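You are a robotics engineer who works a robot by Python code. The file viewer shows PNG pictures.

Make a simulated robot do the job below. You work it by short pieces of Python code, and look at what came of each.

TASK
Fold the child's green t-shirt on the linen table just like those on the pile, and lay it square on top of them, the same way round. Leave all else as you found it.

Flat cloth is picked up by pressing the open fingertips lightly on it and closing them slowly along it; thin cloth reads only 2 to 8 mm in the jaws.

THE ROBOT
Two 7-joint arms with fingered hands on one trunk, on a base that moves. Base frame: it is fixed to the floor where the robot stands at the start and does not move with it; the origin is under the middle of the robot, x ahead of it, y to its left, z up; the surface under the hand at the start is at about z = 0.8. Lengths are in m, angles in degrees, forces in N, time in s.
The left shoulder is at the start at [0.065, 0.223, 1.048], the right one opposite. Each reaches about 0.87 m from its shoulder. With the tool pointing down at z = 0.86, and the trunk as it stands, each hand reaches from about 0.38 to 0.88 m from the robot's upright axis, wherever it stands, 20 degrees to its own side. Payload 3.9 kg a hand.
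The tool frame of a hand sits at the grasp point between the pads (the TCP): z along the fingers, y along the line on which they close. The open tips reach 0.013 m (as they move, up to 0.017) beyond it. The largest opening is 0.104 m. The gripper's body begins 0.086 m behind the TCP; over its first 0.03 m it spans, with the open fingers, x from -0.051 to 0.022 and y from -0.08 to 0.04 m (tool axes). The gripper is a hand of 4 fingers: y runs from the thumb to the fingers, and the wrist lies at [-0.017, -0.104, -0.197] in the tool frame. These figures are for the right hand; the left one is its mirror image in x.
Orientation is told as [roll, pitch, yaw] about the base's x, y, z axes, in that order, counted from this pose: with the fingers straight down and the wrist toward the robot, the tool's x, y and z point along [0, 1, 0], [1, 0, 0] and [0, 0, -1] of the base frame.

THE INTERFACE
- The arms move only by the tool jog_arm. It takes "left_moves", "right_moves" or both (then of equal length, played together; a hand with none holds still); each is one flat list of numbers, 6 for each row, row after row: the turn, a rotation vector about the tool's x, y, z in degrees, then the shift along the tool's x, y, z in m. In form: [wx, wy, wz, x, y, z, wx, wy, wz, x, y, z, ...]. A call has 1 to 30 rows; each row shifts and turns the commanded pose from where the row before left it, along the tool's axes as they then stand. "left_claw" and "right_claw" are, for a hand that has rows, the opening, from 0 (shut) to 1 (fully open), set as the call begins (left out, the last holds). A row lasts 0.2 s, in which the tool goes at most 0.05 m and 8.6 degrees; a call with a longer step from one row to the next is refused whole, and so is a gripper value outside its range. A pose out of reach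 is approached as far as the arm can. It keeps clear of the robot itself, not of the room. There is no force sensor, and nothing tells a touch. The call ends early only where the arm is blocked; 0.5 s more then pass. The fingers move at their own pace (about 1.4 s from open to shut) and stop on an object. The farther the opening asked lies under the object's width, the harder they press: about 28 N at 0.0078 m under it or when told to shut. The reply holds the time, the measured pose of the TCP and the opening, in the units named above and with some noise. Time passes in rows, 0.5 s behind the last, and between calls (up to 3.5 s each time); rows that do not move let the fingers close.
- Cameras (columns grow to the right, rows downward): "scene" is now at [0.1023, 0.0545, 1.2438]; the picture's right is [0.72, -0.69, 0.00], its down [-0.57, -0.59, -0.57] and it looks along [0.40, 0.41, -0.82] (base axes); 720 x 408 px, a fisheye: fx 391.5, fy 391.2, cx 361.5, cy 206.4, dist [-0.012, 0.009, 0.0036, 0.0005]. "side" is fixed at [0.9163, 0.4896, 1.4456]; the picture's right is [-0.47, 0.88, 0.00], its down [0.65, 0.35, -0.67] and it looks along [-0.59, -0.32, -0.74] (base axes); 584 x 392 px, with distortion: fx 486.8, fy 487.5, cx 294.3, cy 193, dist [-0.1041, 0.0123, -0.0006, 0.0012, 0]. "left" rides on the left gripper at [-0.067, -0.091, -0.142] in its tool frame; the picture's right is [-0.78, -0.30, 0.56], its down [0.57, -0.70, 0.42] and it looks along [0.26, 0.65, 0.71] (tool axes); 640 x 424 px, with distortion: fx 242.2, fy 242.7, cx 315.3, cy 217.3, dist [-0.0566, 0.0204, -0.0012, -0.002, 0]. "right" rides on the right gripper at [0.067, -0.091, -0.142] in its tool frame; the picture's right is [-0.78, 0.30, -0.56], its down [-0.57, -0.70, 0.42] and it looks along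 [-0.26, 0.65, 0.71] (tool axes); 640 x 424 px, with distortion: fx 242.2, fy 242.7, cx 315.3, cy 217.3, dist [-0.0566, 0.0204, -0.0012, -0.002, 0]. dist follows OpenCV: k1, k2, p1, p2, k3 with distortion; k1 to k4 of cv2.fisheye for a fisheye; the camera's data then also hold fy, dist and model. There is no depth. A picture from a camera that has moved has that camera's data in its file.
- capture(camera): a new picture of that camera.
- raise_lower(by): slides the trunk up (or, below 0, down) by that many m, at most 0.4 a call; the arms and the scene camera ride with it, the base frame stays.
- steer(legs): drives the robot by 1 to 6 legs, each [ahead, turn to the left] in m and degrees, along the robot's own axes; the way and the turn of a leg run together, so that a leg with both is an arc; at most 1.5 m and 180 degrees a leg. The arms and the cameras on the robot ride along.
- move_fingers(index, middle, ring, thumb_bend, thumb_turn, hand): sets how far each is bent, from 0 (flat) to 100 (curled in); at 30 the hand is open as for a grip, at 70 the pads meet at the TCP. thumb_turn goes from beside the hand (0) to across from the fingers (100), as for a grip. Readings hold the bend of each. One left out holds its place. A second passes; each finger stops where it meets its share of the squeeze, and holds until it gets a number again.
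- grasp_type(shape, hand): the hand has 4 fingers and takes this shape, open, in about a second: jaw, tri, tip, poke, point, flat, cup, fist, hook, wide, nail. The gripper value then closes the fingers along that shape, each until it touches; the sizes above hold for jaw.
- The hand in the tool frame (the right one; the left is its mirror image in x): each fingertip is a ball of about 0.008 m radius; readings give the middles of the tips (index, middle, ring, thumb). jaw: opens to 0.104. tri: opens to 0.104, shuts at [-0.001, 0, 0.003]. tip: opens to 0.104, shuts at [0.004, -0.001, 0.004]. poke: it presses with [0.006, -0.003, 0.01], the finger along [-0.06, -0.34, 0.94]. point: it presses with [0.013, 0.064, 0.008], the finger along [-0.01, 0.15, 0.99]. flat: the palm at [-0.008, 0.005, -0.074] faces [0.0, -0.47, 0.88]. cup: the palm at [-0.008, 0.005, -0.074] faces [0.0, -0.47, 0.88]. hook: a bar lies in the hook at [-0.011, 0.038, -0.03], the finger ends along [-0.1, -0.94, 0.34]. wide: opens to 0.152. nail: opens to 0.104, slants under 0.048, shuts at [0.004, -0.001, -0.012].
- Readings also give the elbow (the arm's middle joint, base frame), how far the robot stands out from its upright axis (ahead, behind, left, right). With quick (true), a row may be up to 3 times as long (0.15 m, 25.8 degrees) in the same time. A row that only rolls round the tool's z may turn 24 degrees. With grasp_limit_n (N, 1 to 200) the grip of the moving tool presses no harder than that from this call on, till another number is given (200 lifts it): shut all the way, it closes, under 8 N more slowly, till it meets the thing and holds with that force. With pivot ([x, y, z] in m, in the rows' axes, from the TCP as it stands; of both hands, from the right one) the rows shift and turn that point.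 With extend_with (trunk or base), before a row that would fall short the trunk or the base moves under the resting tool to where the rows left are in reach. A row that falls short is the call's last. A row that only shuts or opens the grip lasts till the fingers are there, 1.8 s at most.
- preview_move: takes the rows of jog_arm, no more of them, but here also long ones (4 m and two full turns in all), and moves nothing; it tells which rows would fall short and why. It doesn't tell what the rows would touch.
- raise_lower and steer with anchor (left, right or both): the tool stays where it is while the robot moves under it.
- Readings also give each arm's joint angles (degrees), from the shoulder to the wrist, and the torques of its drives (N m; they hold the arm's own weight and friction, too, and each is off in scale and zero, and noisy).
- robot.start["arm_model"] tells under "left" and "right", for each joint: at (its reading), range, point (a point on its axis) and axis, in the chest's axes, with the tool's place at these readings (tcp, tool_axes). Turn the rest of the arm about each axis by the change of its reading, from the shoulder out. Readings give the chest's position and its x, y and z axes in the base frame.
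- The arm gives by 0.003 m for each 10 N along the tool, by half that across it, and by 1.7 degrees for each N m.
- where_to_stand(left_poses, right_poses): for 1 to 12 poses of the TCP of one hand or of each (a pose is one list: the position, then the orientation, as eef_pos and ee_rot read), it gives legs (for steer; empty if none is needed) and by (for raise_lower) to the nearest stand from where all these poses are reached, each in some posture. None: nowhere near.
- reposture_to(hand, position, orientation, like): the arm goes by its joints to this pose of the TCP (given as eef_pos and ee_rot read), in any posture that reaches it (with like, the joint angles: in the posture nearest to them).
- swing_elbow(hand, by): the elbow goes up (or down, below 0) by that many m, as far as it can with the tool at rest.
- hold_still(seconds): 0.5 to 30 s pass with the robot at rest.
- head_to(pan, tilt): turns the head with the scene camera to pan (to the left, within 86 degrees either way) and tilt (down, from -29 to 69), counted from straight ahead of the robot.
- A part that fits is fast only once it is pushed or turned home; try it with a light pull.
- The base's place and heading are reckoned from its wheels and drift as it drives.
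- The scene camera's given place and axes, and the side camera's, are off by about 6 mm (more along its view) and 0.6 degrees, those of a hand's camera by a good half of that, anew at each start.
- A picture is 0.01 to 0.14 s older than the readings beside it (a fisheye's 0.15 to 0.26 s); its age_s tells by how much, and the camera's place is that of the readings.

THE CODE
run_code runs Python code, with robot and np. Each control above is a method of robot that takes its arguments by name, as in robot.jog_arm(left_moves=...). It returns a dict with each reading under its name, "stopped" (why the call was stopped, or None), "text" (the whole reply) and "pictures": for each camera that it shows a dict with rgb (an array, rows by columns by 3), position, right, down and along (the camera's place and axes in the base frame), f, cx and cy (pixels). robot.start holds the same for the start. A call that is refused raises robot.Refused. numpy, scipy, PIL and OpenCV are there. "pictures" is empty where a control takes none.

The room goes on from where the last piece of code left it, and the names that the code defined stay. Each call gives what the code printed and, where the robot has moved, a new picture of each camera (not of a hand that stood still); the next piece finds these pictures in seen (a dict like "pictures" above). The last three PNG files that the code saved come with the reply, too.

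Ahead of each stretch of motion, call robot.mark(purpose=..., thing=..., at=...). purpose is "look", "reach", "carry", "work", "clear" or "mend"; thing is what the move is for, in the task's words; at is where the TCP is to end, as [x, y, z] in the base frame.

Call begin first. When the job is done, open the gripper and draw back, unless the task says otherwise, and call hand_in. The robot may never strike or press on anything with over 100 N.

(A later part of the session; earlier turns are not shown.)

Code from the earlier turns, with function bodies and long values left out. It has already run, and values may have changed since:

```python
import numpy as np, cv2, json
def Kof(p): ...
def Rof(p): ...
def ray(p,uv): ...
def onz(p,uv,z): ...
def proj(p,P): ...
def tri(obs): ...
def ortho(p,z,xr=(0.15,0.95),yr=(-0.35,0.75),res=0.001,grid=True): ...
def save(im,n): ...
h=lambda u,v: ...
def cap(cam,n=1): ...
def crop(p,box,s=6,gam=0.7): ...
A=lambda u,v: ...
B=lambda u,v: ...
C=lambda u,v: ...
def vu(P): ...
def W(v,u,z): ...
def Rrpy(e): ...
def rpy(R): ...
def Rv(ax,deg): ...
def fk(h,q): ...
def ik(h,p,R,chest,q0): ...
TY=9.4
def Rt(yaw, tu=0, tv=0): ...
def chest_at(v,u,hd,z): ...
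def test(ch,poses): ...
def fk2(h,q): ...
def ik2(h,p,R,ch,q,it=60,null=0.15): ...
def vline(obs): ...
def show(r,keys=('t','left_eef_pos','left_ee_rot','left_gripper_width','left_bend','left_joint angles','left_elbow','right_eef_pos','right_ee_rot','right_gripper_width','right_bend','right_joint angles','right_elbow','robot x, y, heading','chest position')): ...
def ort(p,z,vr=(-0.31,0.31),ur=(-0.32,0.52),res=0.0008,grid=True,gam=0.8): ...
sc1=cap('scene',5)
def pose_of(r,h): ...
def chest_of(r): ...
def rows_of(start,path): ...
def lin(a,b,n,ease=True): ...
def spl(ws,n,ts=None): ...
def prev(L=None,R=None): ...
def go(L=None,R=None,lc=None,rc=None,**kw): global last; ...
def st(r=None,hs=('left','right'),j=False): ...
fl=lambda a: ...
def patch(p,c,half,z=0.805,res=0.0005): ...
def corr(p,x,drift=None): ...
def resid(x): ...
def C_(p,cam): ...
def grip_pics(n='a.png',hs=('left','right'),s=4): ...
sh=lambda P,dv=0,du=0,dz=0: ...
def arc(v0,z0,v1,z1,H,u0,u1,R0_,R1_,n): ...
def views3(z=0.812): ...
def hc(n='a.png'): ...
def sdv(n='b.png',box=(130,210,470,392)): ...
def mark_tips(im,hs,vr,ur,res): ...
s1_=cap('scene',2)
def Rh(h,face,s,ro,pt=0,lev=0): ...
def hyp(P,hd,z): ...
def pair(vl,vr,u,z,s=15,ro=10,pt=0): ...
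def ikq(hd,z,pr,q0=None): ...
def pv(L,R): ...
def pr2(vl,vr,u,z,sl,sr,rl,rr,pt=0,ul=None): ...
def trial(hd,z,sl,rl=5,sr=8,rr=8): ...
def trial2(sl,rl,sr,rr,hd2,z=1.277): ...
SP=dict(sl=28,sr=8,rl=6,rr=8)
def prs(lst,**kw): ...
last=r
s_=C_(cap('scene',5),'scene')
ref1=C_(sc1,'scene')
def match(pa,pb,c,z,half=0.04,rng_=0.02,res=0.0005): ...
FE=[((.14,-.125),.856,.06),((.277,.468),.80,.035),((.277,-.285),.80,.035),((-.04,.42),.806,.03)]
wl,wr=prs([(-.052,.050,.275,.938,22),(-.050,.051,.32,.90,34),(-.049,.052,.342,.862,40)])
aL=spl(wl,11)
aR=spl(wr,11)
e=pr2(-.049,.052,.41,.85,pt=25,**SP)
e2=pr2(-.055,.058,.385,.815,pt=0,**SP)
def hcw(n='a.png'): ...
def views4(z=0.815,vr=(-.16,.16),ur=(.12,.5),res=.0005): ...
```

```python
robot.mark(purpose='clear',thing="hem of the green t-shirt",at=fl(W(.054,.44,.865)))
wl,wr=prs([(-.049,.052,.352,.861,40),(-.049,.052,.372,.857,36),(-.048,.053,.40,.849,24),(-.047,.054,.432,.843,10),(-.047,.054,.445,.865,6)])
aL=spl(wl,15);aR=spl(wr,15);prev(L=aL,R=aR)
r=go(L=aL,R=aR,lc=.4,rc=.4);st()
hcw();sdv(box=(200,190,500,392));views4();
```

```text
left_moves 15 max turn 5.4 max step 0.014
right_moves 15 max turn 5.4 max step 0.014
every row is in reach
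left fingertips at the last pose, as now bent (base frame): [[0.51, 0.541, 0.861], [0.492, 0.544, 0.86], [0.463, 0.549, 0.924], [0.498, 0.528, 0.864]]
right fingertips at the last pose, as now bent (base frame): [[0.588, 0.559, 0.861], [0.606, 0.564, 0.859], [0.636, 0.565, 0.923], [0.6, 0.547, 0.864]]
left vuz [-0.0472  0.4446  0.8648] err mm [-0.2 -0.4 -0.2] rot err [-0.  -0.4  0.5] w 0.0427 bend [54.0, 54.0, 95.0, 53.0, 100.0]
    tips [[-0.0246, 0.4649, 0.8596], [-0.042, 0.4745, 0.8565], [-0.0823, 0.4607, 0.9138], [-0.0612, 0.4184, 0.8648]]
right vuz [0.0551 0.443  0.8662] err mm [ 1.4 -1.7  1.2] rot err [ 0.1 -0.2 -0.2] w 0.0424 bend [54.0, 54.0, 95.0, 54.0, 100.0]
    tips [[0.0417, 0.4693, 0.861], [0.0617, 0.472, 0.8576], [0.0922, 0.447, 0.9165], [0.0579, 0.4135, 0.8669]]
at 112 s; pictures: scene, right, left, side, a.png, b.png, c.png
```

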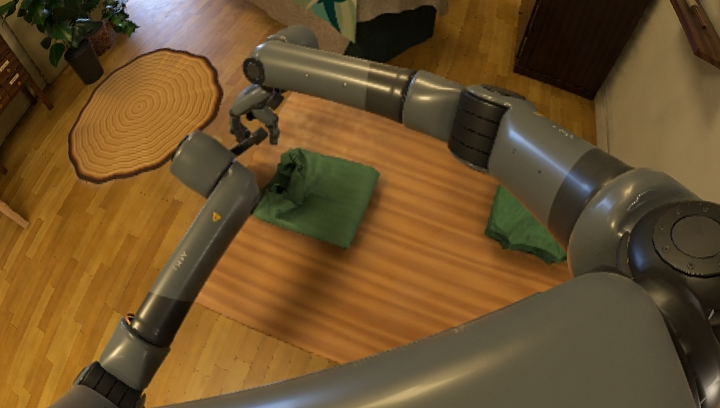

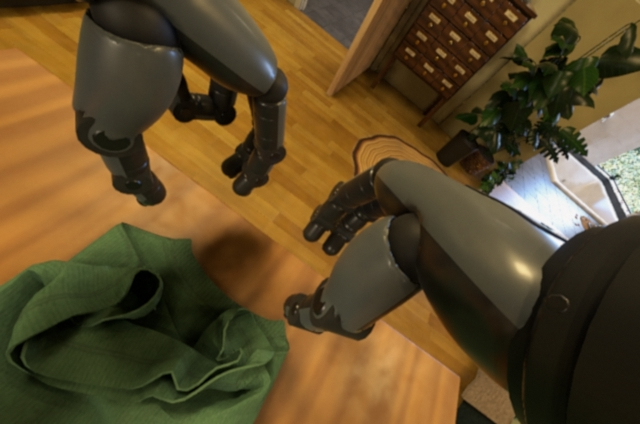

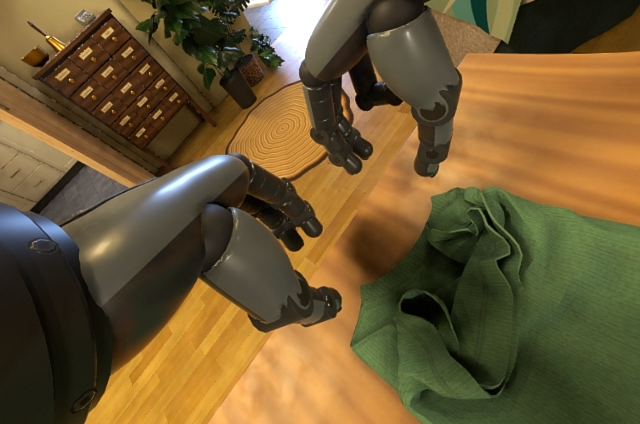

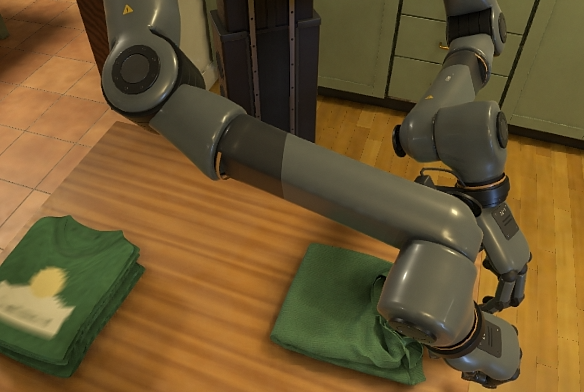

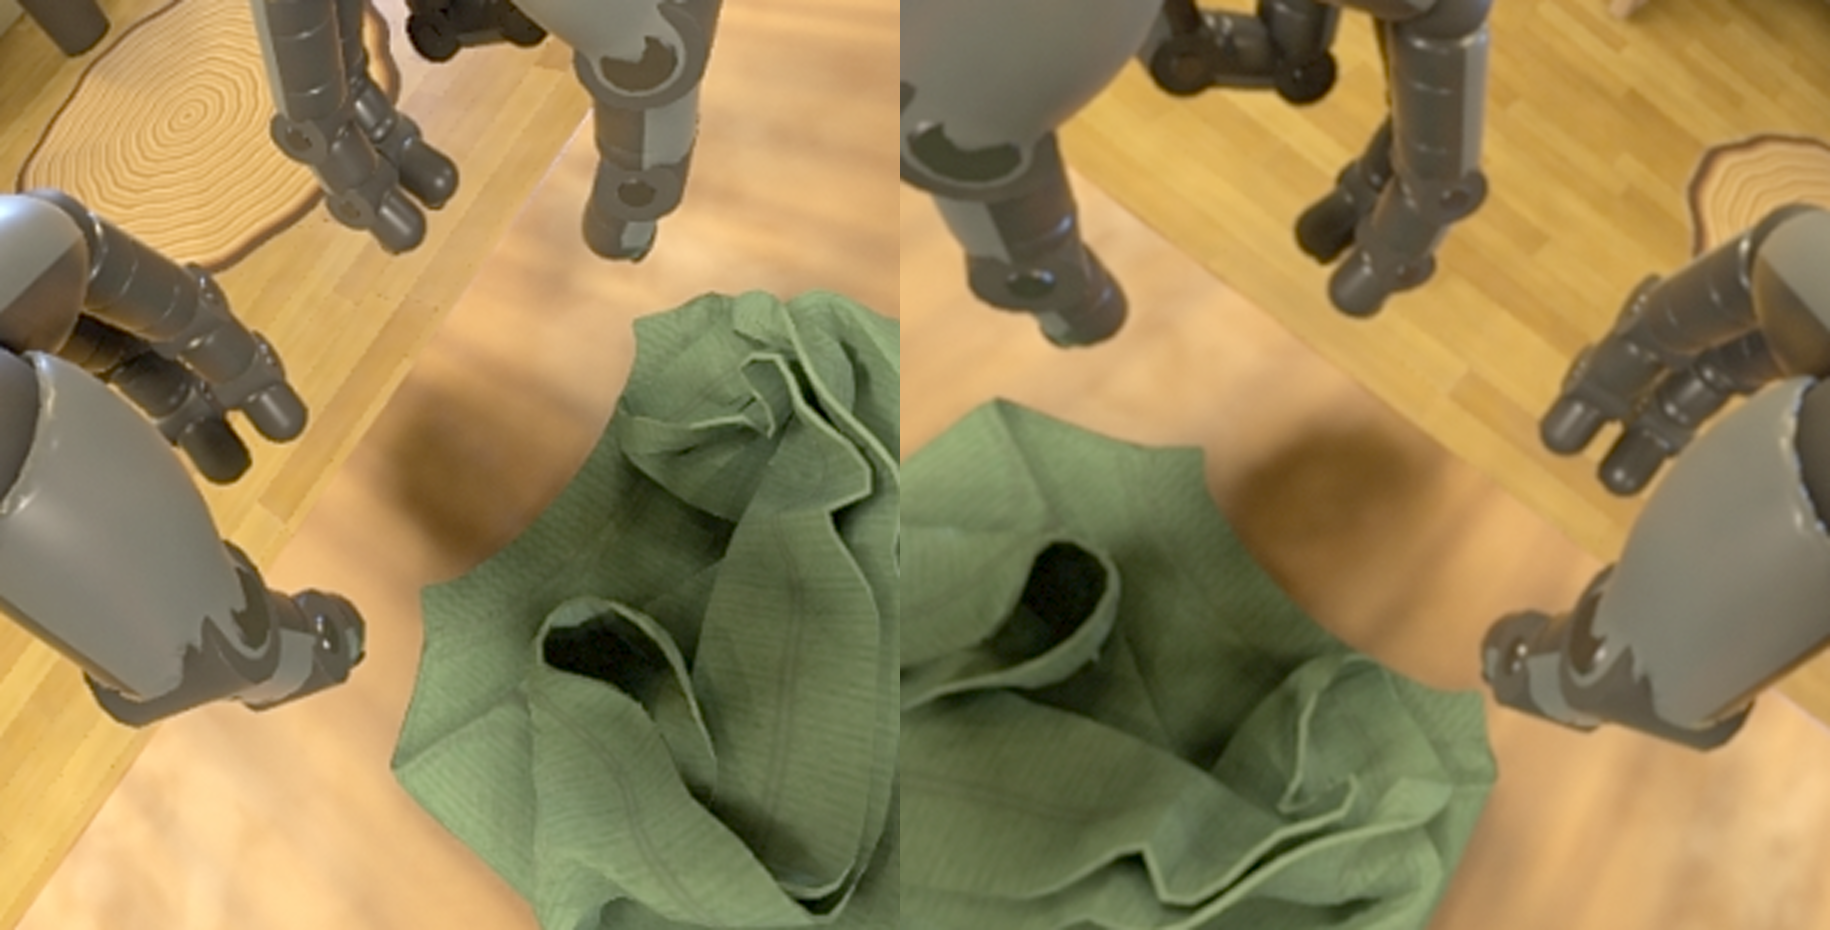

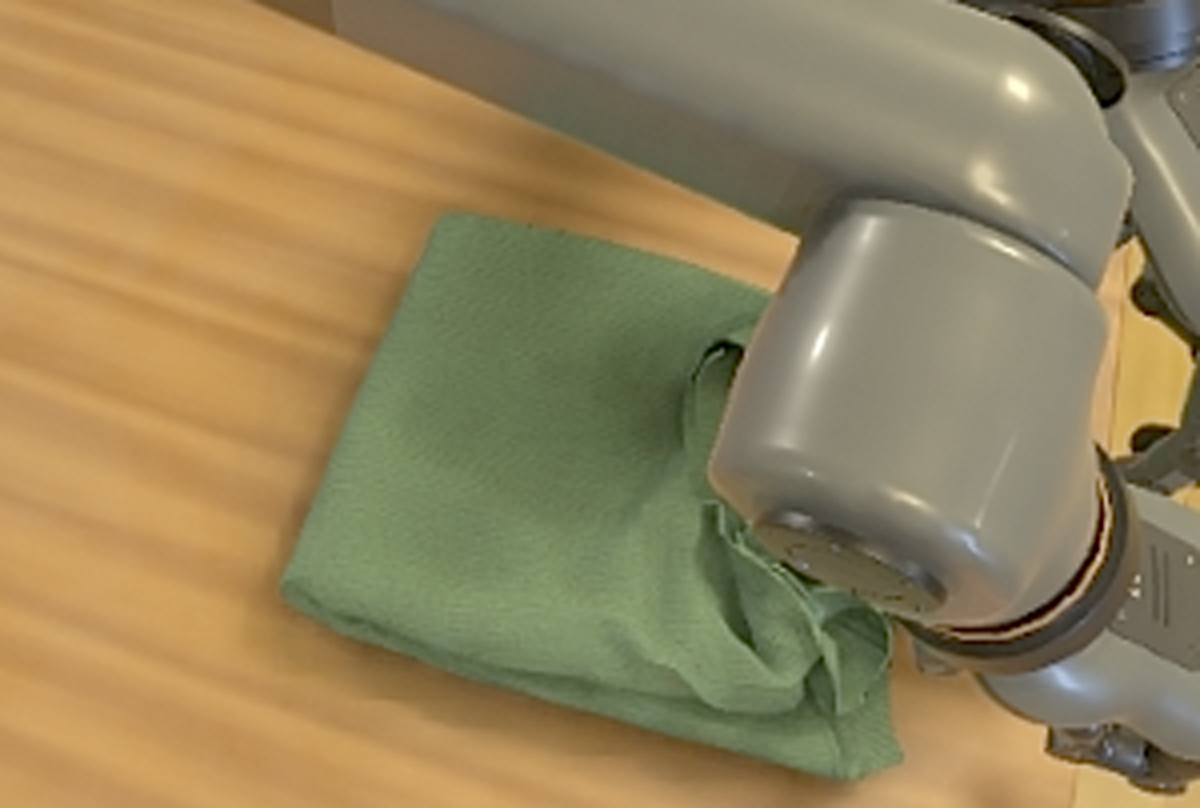

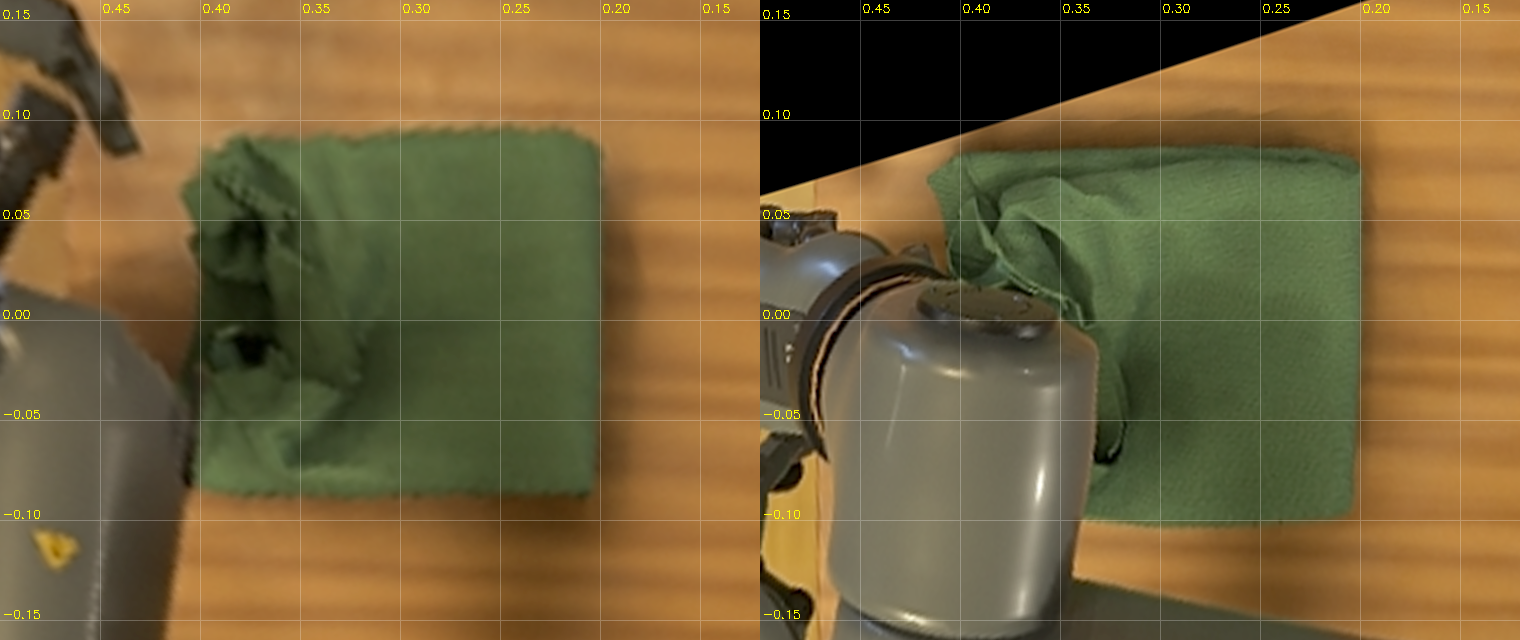

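```python
l_=C_(cap('left',3),'left');r_=C_(cap('right',3),'right')
for nm,a,b in [('notch',(497.7,260.7),(171,374)),('corner',(510,255),(179.3,390)),('near neck',(360.5,285.5),(191,239)),('near shoulder',(350.5,346),(122.5,223)),('far neck',(431.7,196.5),(283.5,320.5)),('near fold tip',(497,395),(7,355))]:
    X,e=tri([(l_,a),(r_,b)]);print(nm,np.r_[vu(X),X[2]].round(3),e)
vr=(-.12,.12);ur=(.24,.46)
save(np.hstack([ort(l_,.83,vr=vr,ur=ur,res=.0003),ort(r_,.83,vr=vr,ur=ur,res=.0003)]),'a.png')
```

```text
notch [0.02  0.347 0.852] [array([-0.5, -0.1]), array([-0.3,  0.5])]
corner [0.03  0.342 0.845] [array([-0.4, -0.1]), array([-0.2,  0.5])]
near neck [-0.038  0.425  0.805] [array([-0.5, -0.2]), array([-0.3,  0.5])]
near shoulder [-0.082  0.401  0.814] [array([-0.4, -0.2]), array([-0.3,  0.3])]
far neck [0.07  0.416 0.803] [array([-0.6, -0.2]), array([-0.3,  0.6])]
near fold tip [-0.045  0.32   0.852] [array([-2.4, -1.4]), array([-2.9,  2.5])]
at 112 s; pictures: a.png
```

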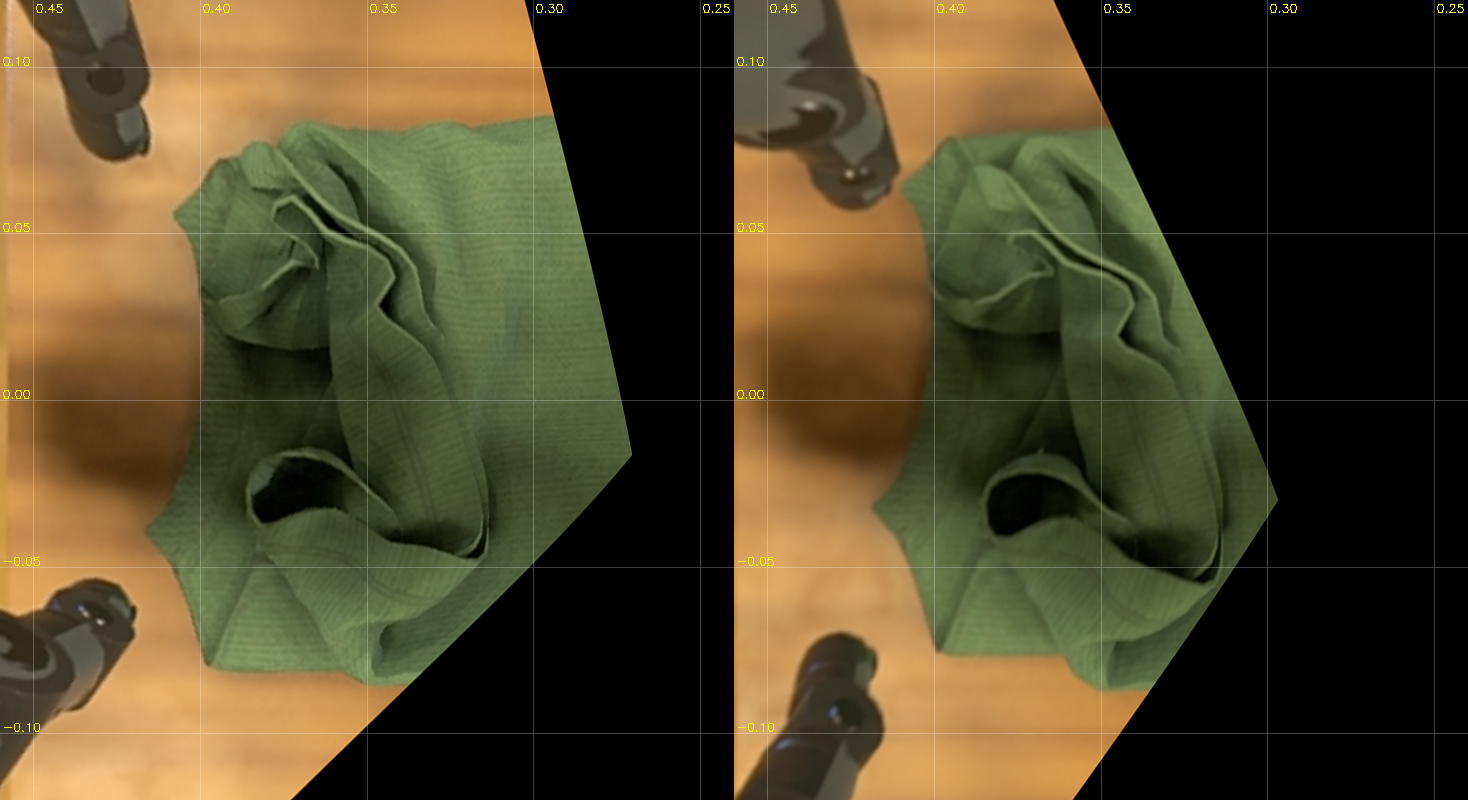

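```python
robot.mark(purpose='work',thing="smooth the hem of the green t-shirt out to the collar",at=fl(W(.06,.42,.838)))
wl,wr=prs([(-.042,.054,.39,.888,-2),(-.034,.053,.31,.886,-12),(-.033,.053,.278,.862,-16),(-.033,.053,.295,.848,-16),(-.034,.053,.335,.846,-16),(-.038,.054,.365,.843,-16)])
aL=spl(wl,18);aR=spl(wr,18);prev(L=aL,R=aR)
```

```text
left_moves 18 max turn 3.7 max step 0.032
right_moves 18 max turn 3.7 max step 0.031
every row is in reach
left fingertips at the last pose, as now bent (base frame): [[0.54, 0.482, 0.846], [0.521, 0.489, 0.846], [0.488, 0.448, 0.894], [0.512, 0.431, 0.833]]
right fingertips at the last pose, as now bent (base frame): [[0.594, 0.497, 0.847], [0.613, 0.504, 0.845], [0.651, 0.464, 0.889], [0.62, 0.447, 0.831]]
at 112 s; pictures: scene, side
```

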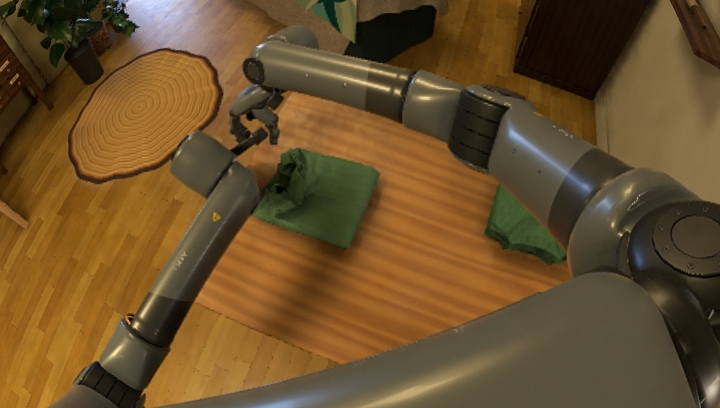

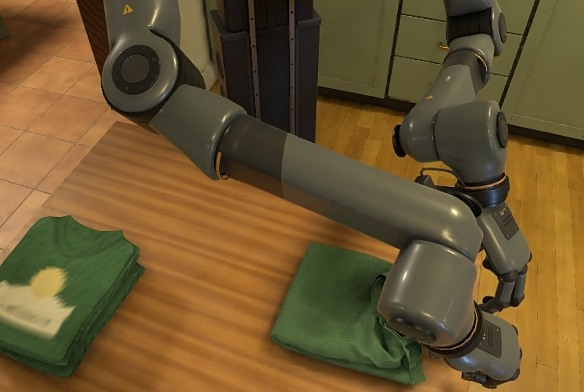

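```python
r=go(L=aL,R=aR,lc=.04,rc=.04);st()
hcw();sdv(box=(200,190,500,392));views4();
```

```text
left vuz [-0.0382  0.3652  0.8425] err mm [-0.2  0.2 -0.5] rot err [-0.1 -0.   0.1] w 0.0054 bend [69.0, 69.0, 95.0, 68.0, 100.0]
    tips [[-0.0261, 0.3709, 0.8409], [-0.0429, 0.3806, 0.8414], [-0.073, 0.3613, 0.8941], [-0.0429, 0.3565, 0.8376]]
right vuz [0.0534 0.3654 0.8427] err mm [-0.7  0.3 -0.3] rot err [ 0.2 -0.   0. ] w 0.0052 bend [69.0, 68.0, 95.0, 68.0, 100.0]
    tips [[0.0441, 0.3743, 0.8425], [0.0624, 0.3777, 0.8405], [0.0906, 0.3502, 0.8907], [0.0551, 0.3557, 0.8379]]
at 116 s; pictures: scene, right, left, side, a.png, b.png, c.png
```

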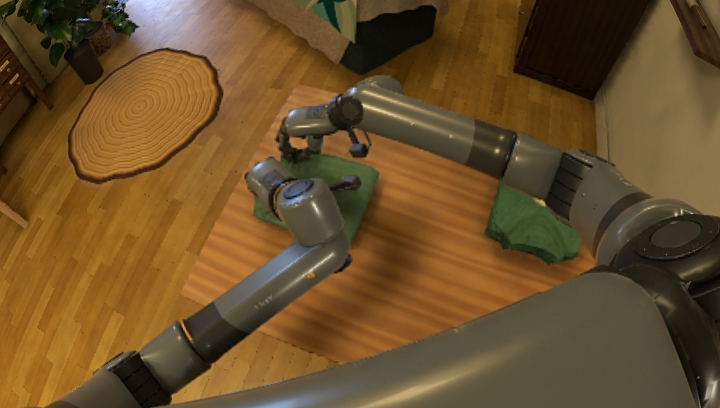

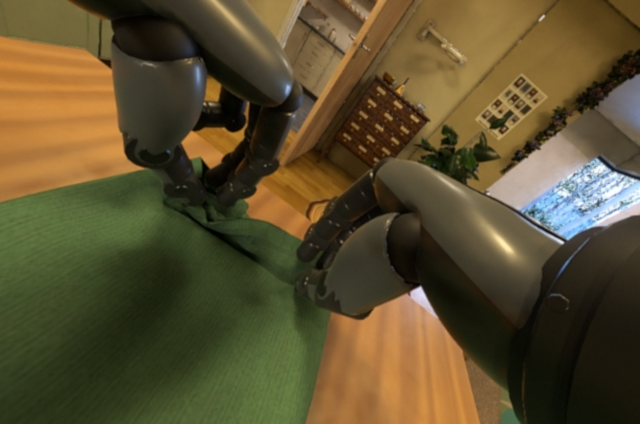

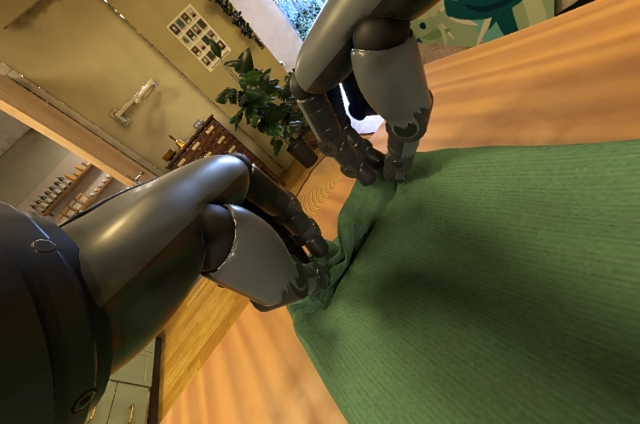

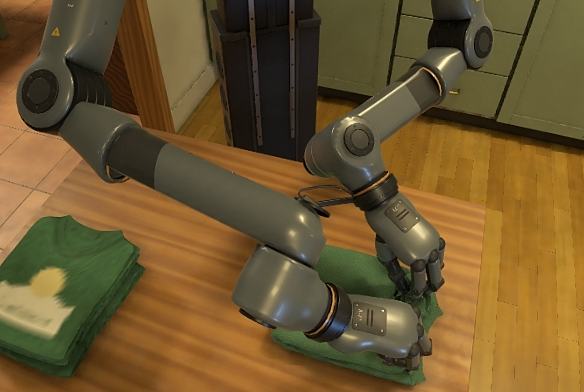

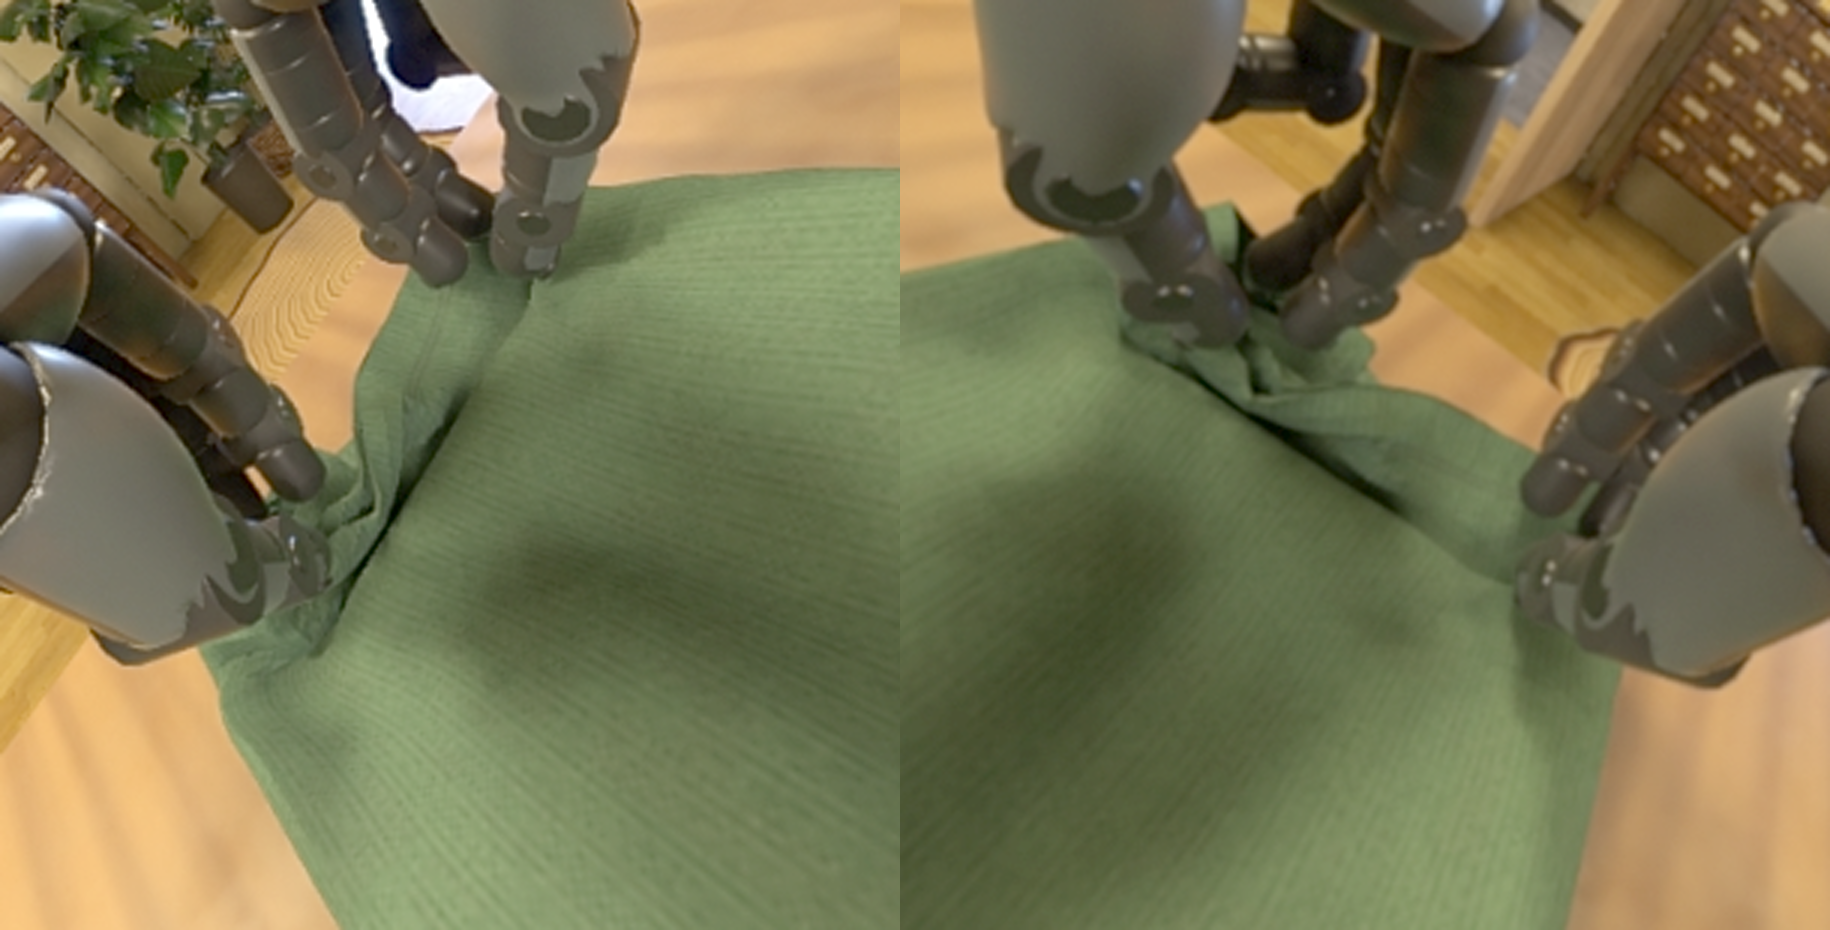

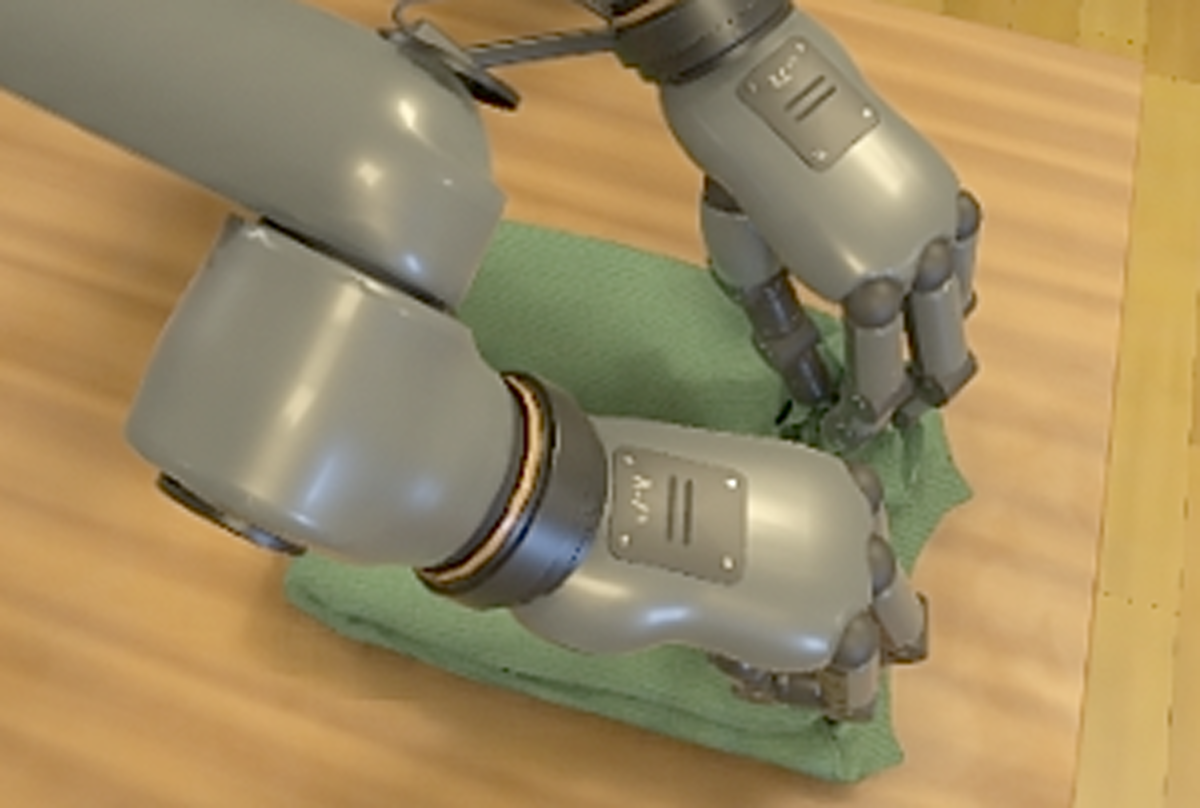

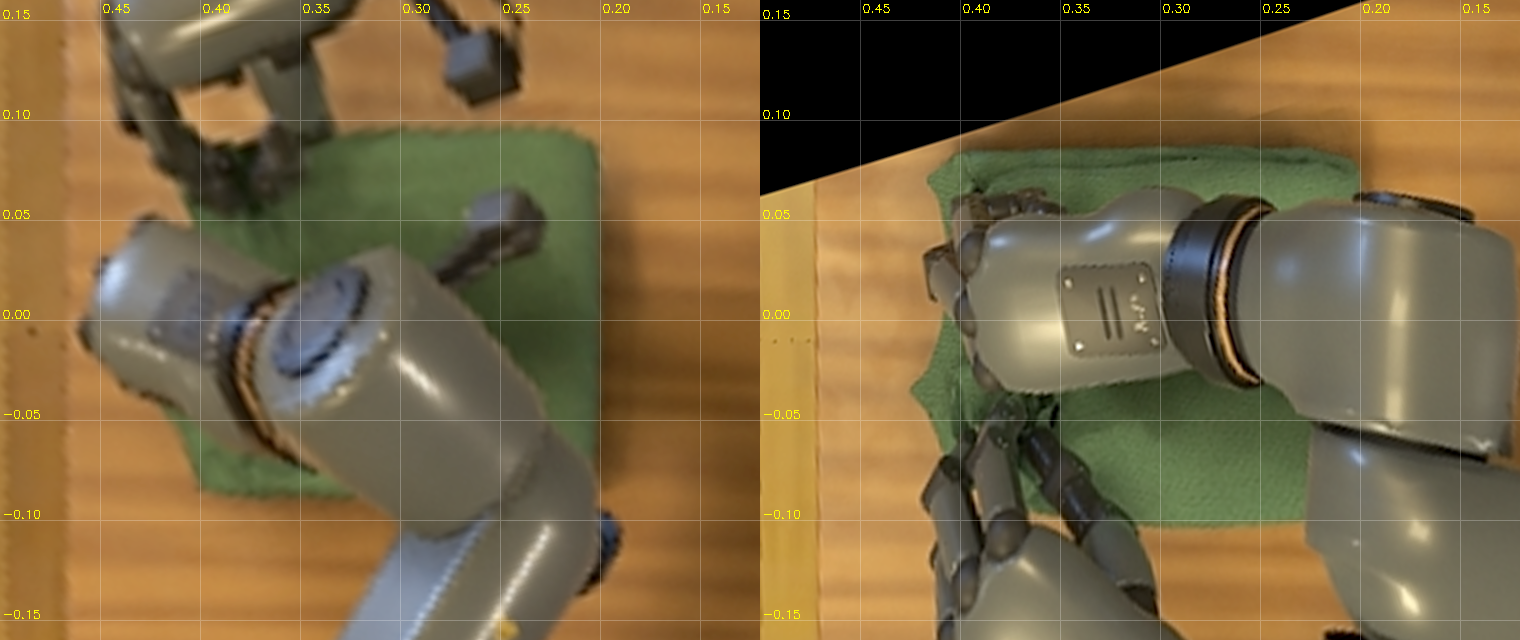

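```python
wl,wr=prs([(-.042,.054,.39,.836,-14),(-.048,.055,.415,.832,-12),(-.052,.056,.435,.834,-8),(-.053,.056,.44,.865,0)])
aL=spl(wl,12);aR=spl(wr,12)
r=go(L=aL,R=aR);st()
l_=C_(cap('left',3),'left');r_=C_(cap('right',3),'right')
save(np.hstack([ort(l_,.825,vr=vr,ur=ur,res=.0003),ort(r_,.825,vr=vr,ur=ur,res=.0003)]),'a.png');views4();
```

```text
left vuz [-0.0521  0.4391  0.8645] err mm [ 1.1 -0.7 -0.5] rot err [-0.4 -0.3  0.2] w 0.0054 bend [69.0, 69.0, 95.0, 68.0, 100.0]
    tips [[-0.04, 0.4441, 0.8615], [-0.0568, 0.4536, 0.8592], [-0.0873, 0.4495, 0.9149], [-0.0568, 0.4294, 0.8622]]
right vuz [0.0553 0.4408 0.8632] err mm [-0.8  0.7 -1.8] rot err [-0.  -0.4  0.1] w 0.0052 bend [69.0, 68.0, 95.0, 68.0, 100.0]
    tips [[0.0461, 0.4493, 0.8605], [0.0643, 0.452, 0.8578], [0.0922, 0.4391, 0.9137], [0.0571, 0.4301, 0.8613]]
at 119 s; pictures: scene, right, left, side, a.png, c.png
```

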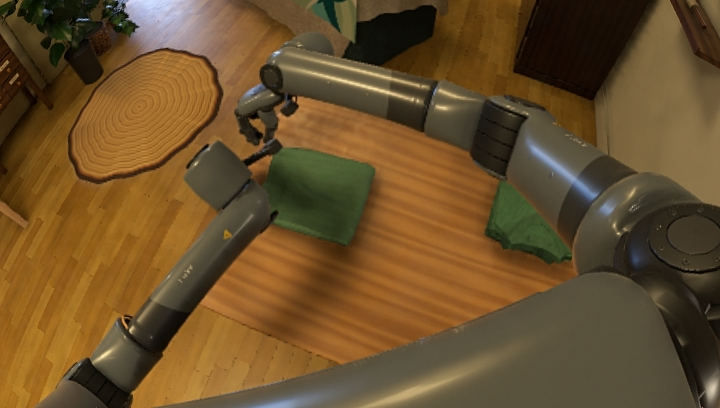

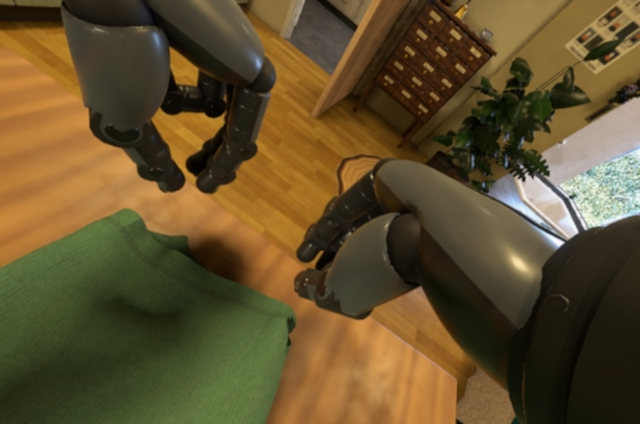

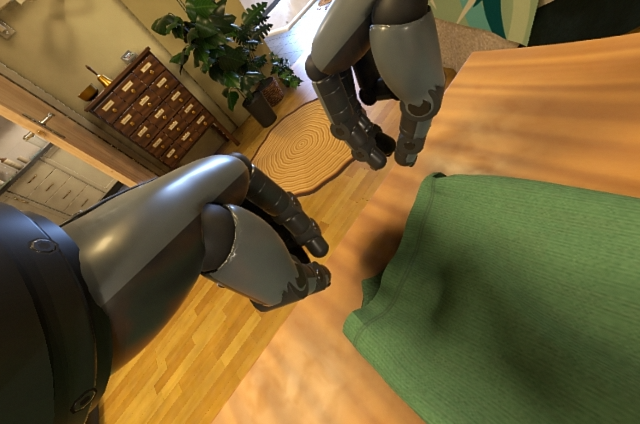

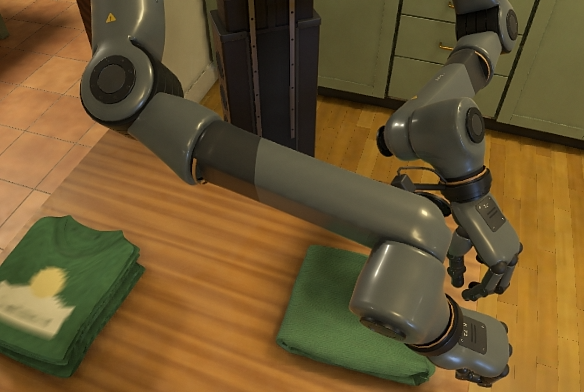

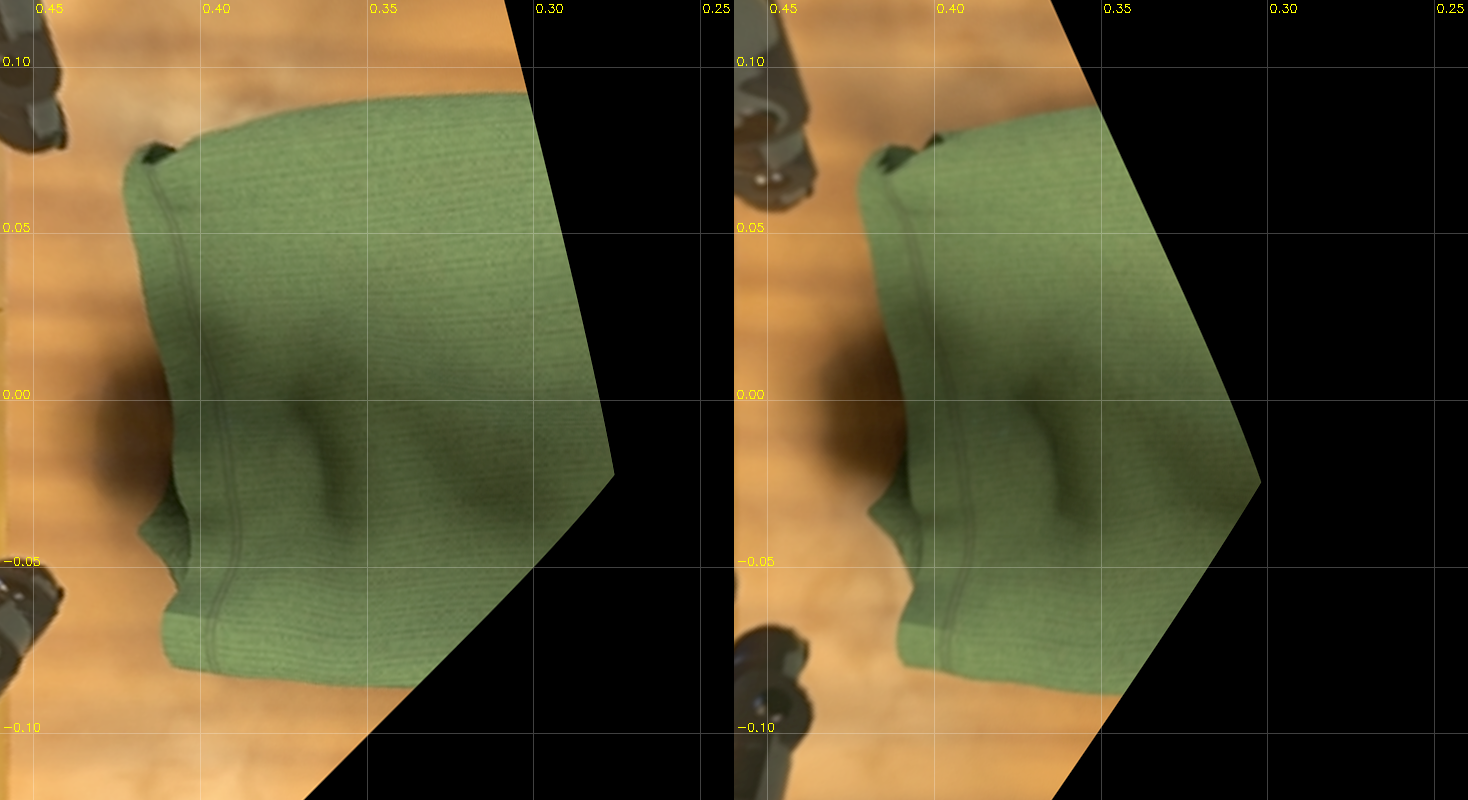

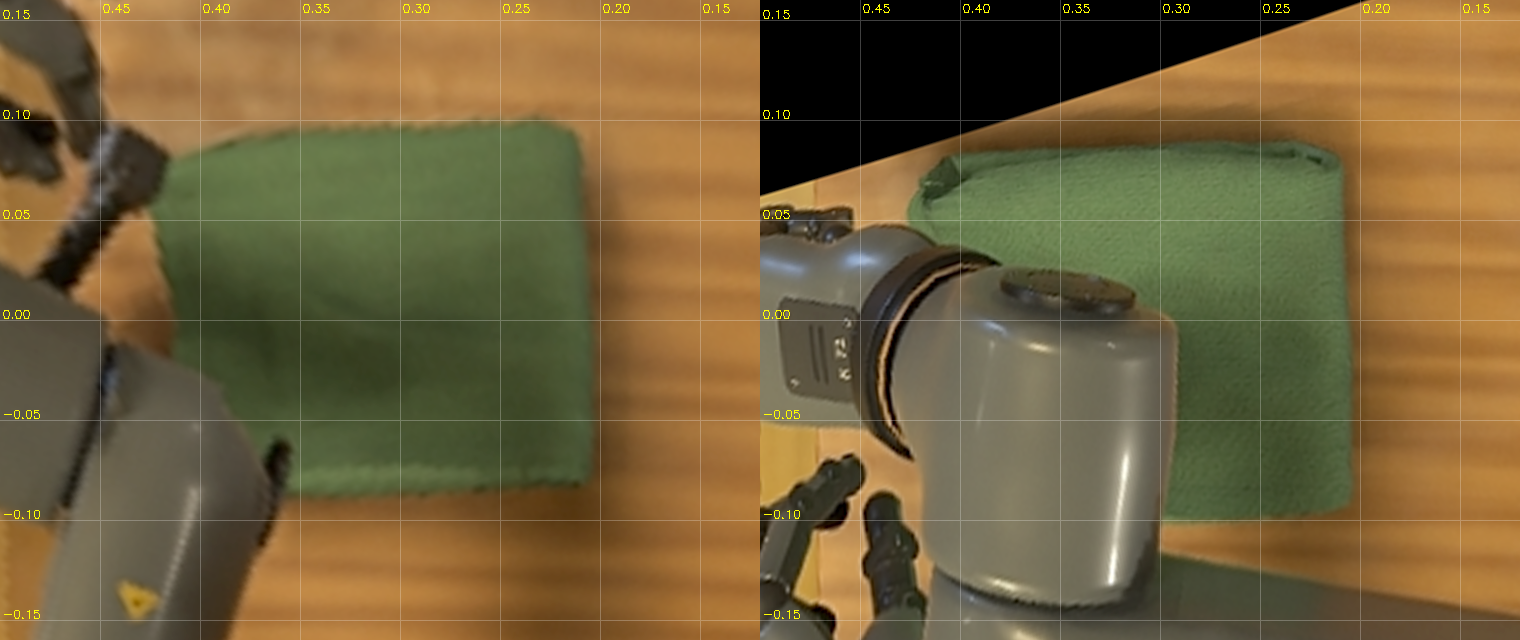

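```python
SP=dict(sl=15,sr=7,rl=6,rr=6)
g0=pr2(-.055,.066,.397,.852,pt=8,**SP);g1=pr2(-.055,.066,.396,.815,pt=8,**SP)
L=[g0[0],g1[0]];R=[g0[1],g1[1]]
for u,z,pt in [(.372,.815,24),(.365,.87,15),(.36,.95,5),(.36,1.02,0),(.36,1.085,0)]:
    a,b=pr2(-.055,.066,u,z,pt=pt,**SP);L.append(a);R.append(b)
pv(L,R)
ch=chest_of(last);HD=np.degrees(np.arctan2(ch[1][1,0],ch[1][0,0]))-TY;print(HD,np.r_[vu(ch[0]),ch[0][2]])
def plc(v,z,pt,face=0,uc=-.124,sp=.121):
    lat=np.array([-np.sin(np.radians(face)),np.cos(np.radians(face))]);c=np.array([v,uc])
    return (W(*(c+lat*sp/2),z),Rh('left',face,SP['sl'],SP['rl'],pt)),(W(*(c-lat*sp/2),z),Rh('right',face,SP['sr'],SP['rr'],pt))
for zt in (1.277,1.35):
  for hd in (-10,-18):
    L2=L[:5];R2=R[:5]
    for v,z,pt,f in [(.1,1.085,0,35),(.21,1.085,-5,0),(.21,1.05,-10,0),(.14,.99,-20,0),(.07,.93,-30,0),(.04,.90,-35,0),(-.03,.90,-20,0)]:
        a,b=plc(v,z,pt,f);L2.append(hyp(a,hd,zt));R2.append(hyp(b,hd,zt))
    print(zt,hd);pv(L2,R2)
```

```text
['every row is in reach']
37.33423205563759 [-0.42644573  0.04029068  1.2763    ]
1.277 -10
    ['every row is in reach']
1.277 -18
    ['every row is in reach']
1.35 -10
    ['every row is in reach']
1.35 -18
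    ['every row is in reach']
at 119 s; pictures: scene, side
```

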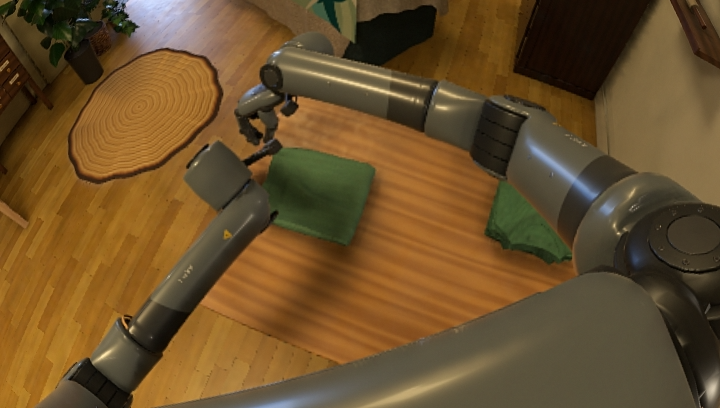

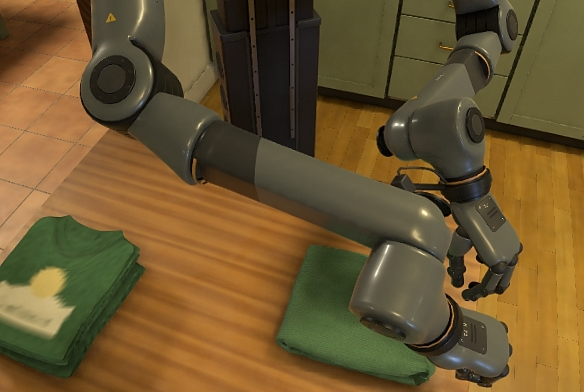

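```python
robot.mark(purpose='reach',thing="shoulder corners of the folded green t-shirt",at=fl(W(.066,.397,.815)))
wl,wr=prs([(-.055,.063,.41,.868,6),(-.055,.066,.398,.85,8),(-.055,.066,.398,.8165,8)])
r=go(L=spl(wl,11),R=spl(wr,11),lc=.57,rc=.57);st(j=True)
hcw();sdv(box=(230,220,500,392))
```

```text
left vuz [-0.053   0.3991  0.8183] err mm [1.8 1.4 1.8] rot err [-0.2 -0.1  0.3] w 0.0576 bend [47.0, 48.0, 95.0, 49.0, 100.0]
    tips [[-0.0334, 0.4314, 0.8104], [-0.0533, 0.4371, 0.8094], [-0.0894, 0.4085, 0.868], [-0.0628, 0.3627, 0.8203]]
    q [14.9, 16.7, -49.1, 95.4, -7.8, -85.0, 94.2] tq [10.27, -1.51, 2.48, 6.58, -0.7, 0.09, -0.16] elbow [0.1049, 0.3888, 1.0106] chest z 1.278
right vuz [0.0654 0.4012 0.818 ] err mm [-1.1  3.1  1.5] rot err [-0.3 -0.3  0. ] w 0.0583 bend [47.0, 48.0, 95.0, 48.0, 99.0]
    tips [[0.0504, 0.4362, 0.8106], [0.0717, 0.437, 0.8095], [0.1006, 0.4056, 0.8695], [0.0699, 0.3635, 0.82]]
    q [49.9, 23.1, -59.4, 65.0, 70.8, -52.5, -17.2] tq [15.76, 3.13, 4.8, 3.43, -0.61, 0.3, -0.04] elbow [0.6108, 0.1137, 1.1203] chest z 1.278
at 122 s; pictures: scene, right, left, side, a.png, b.png
```

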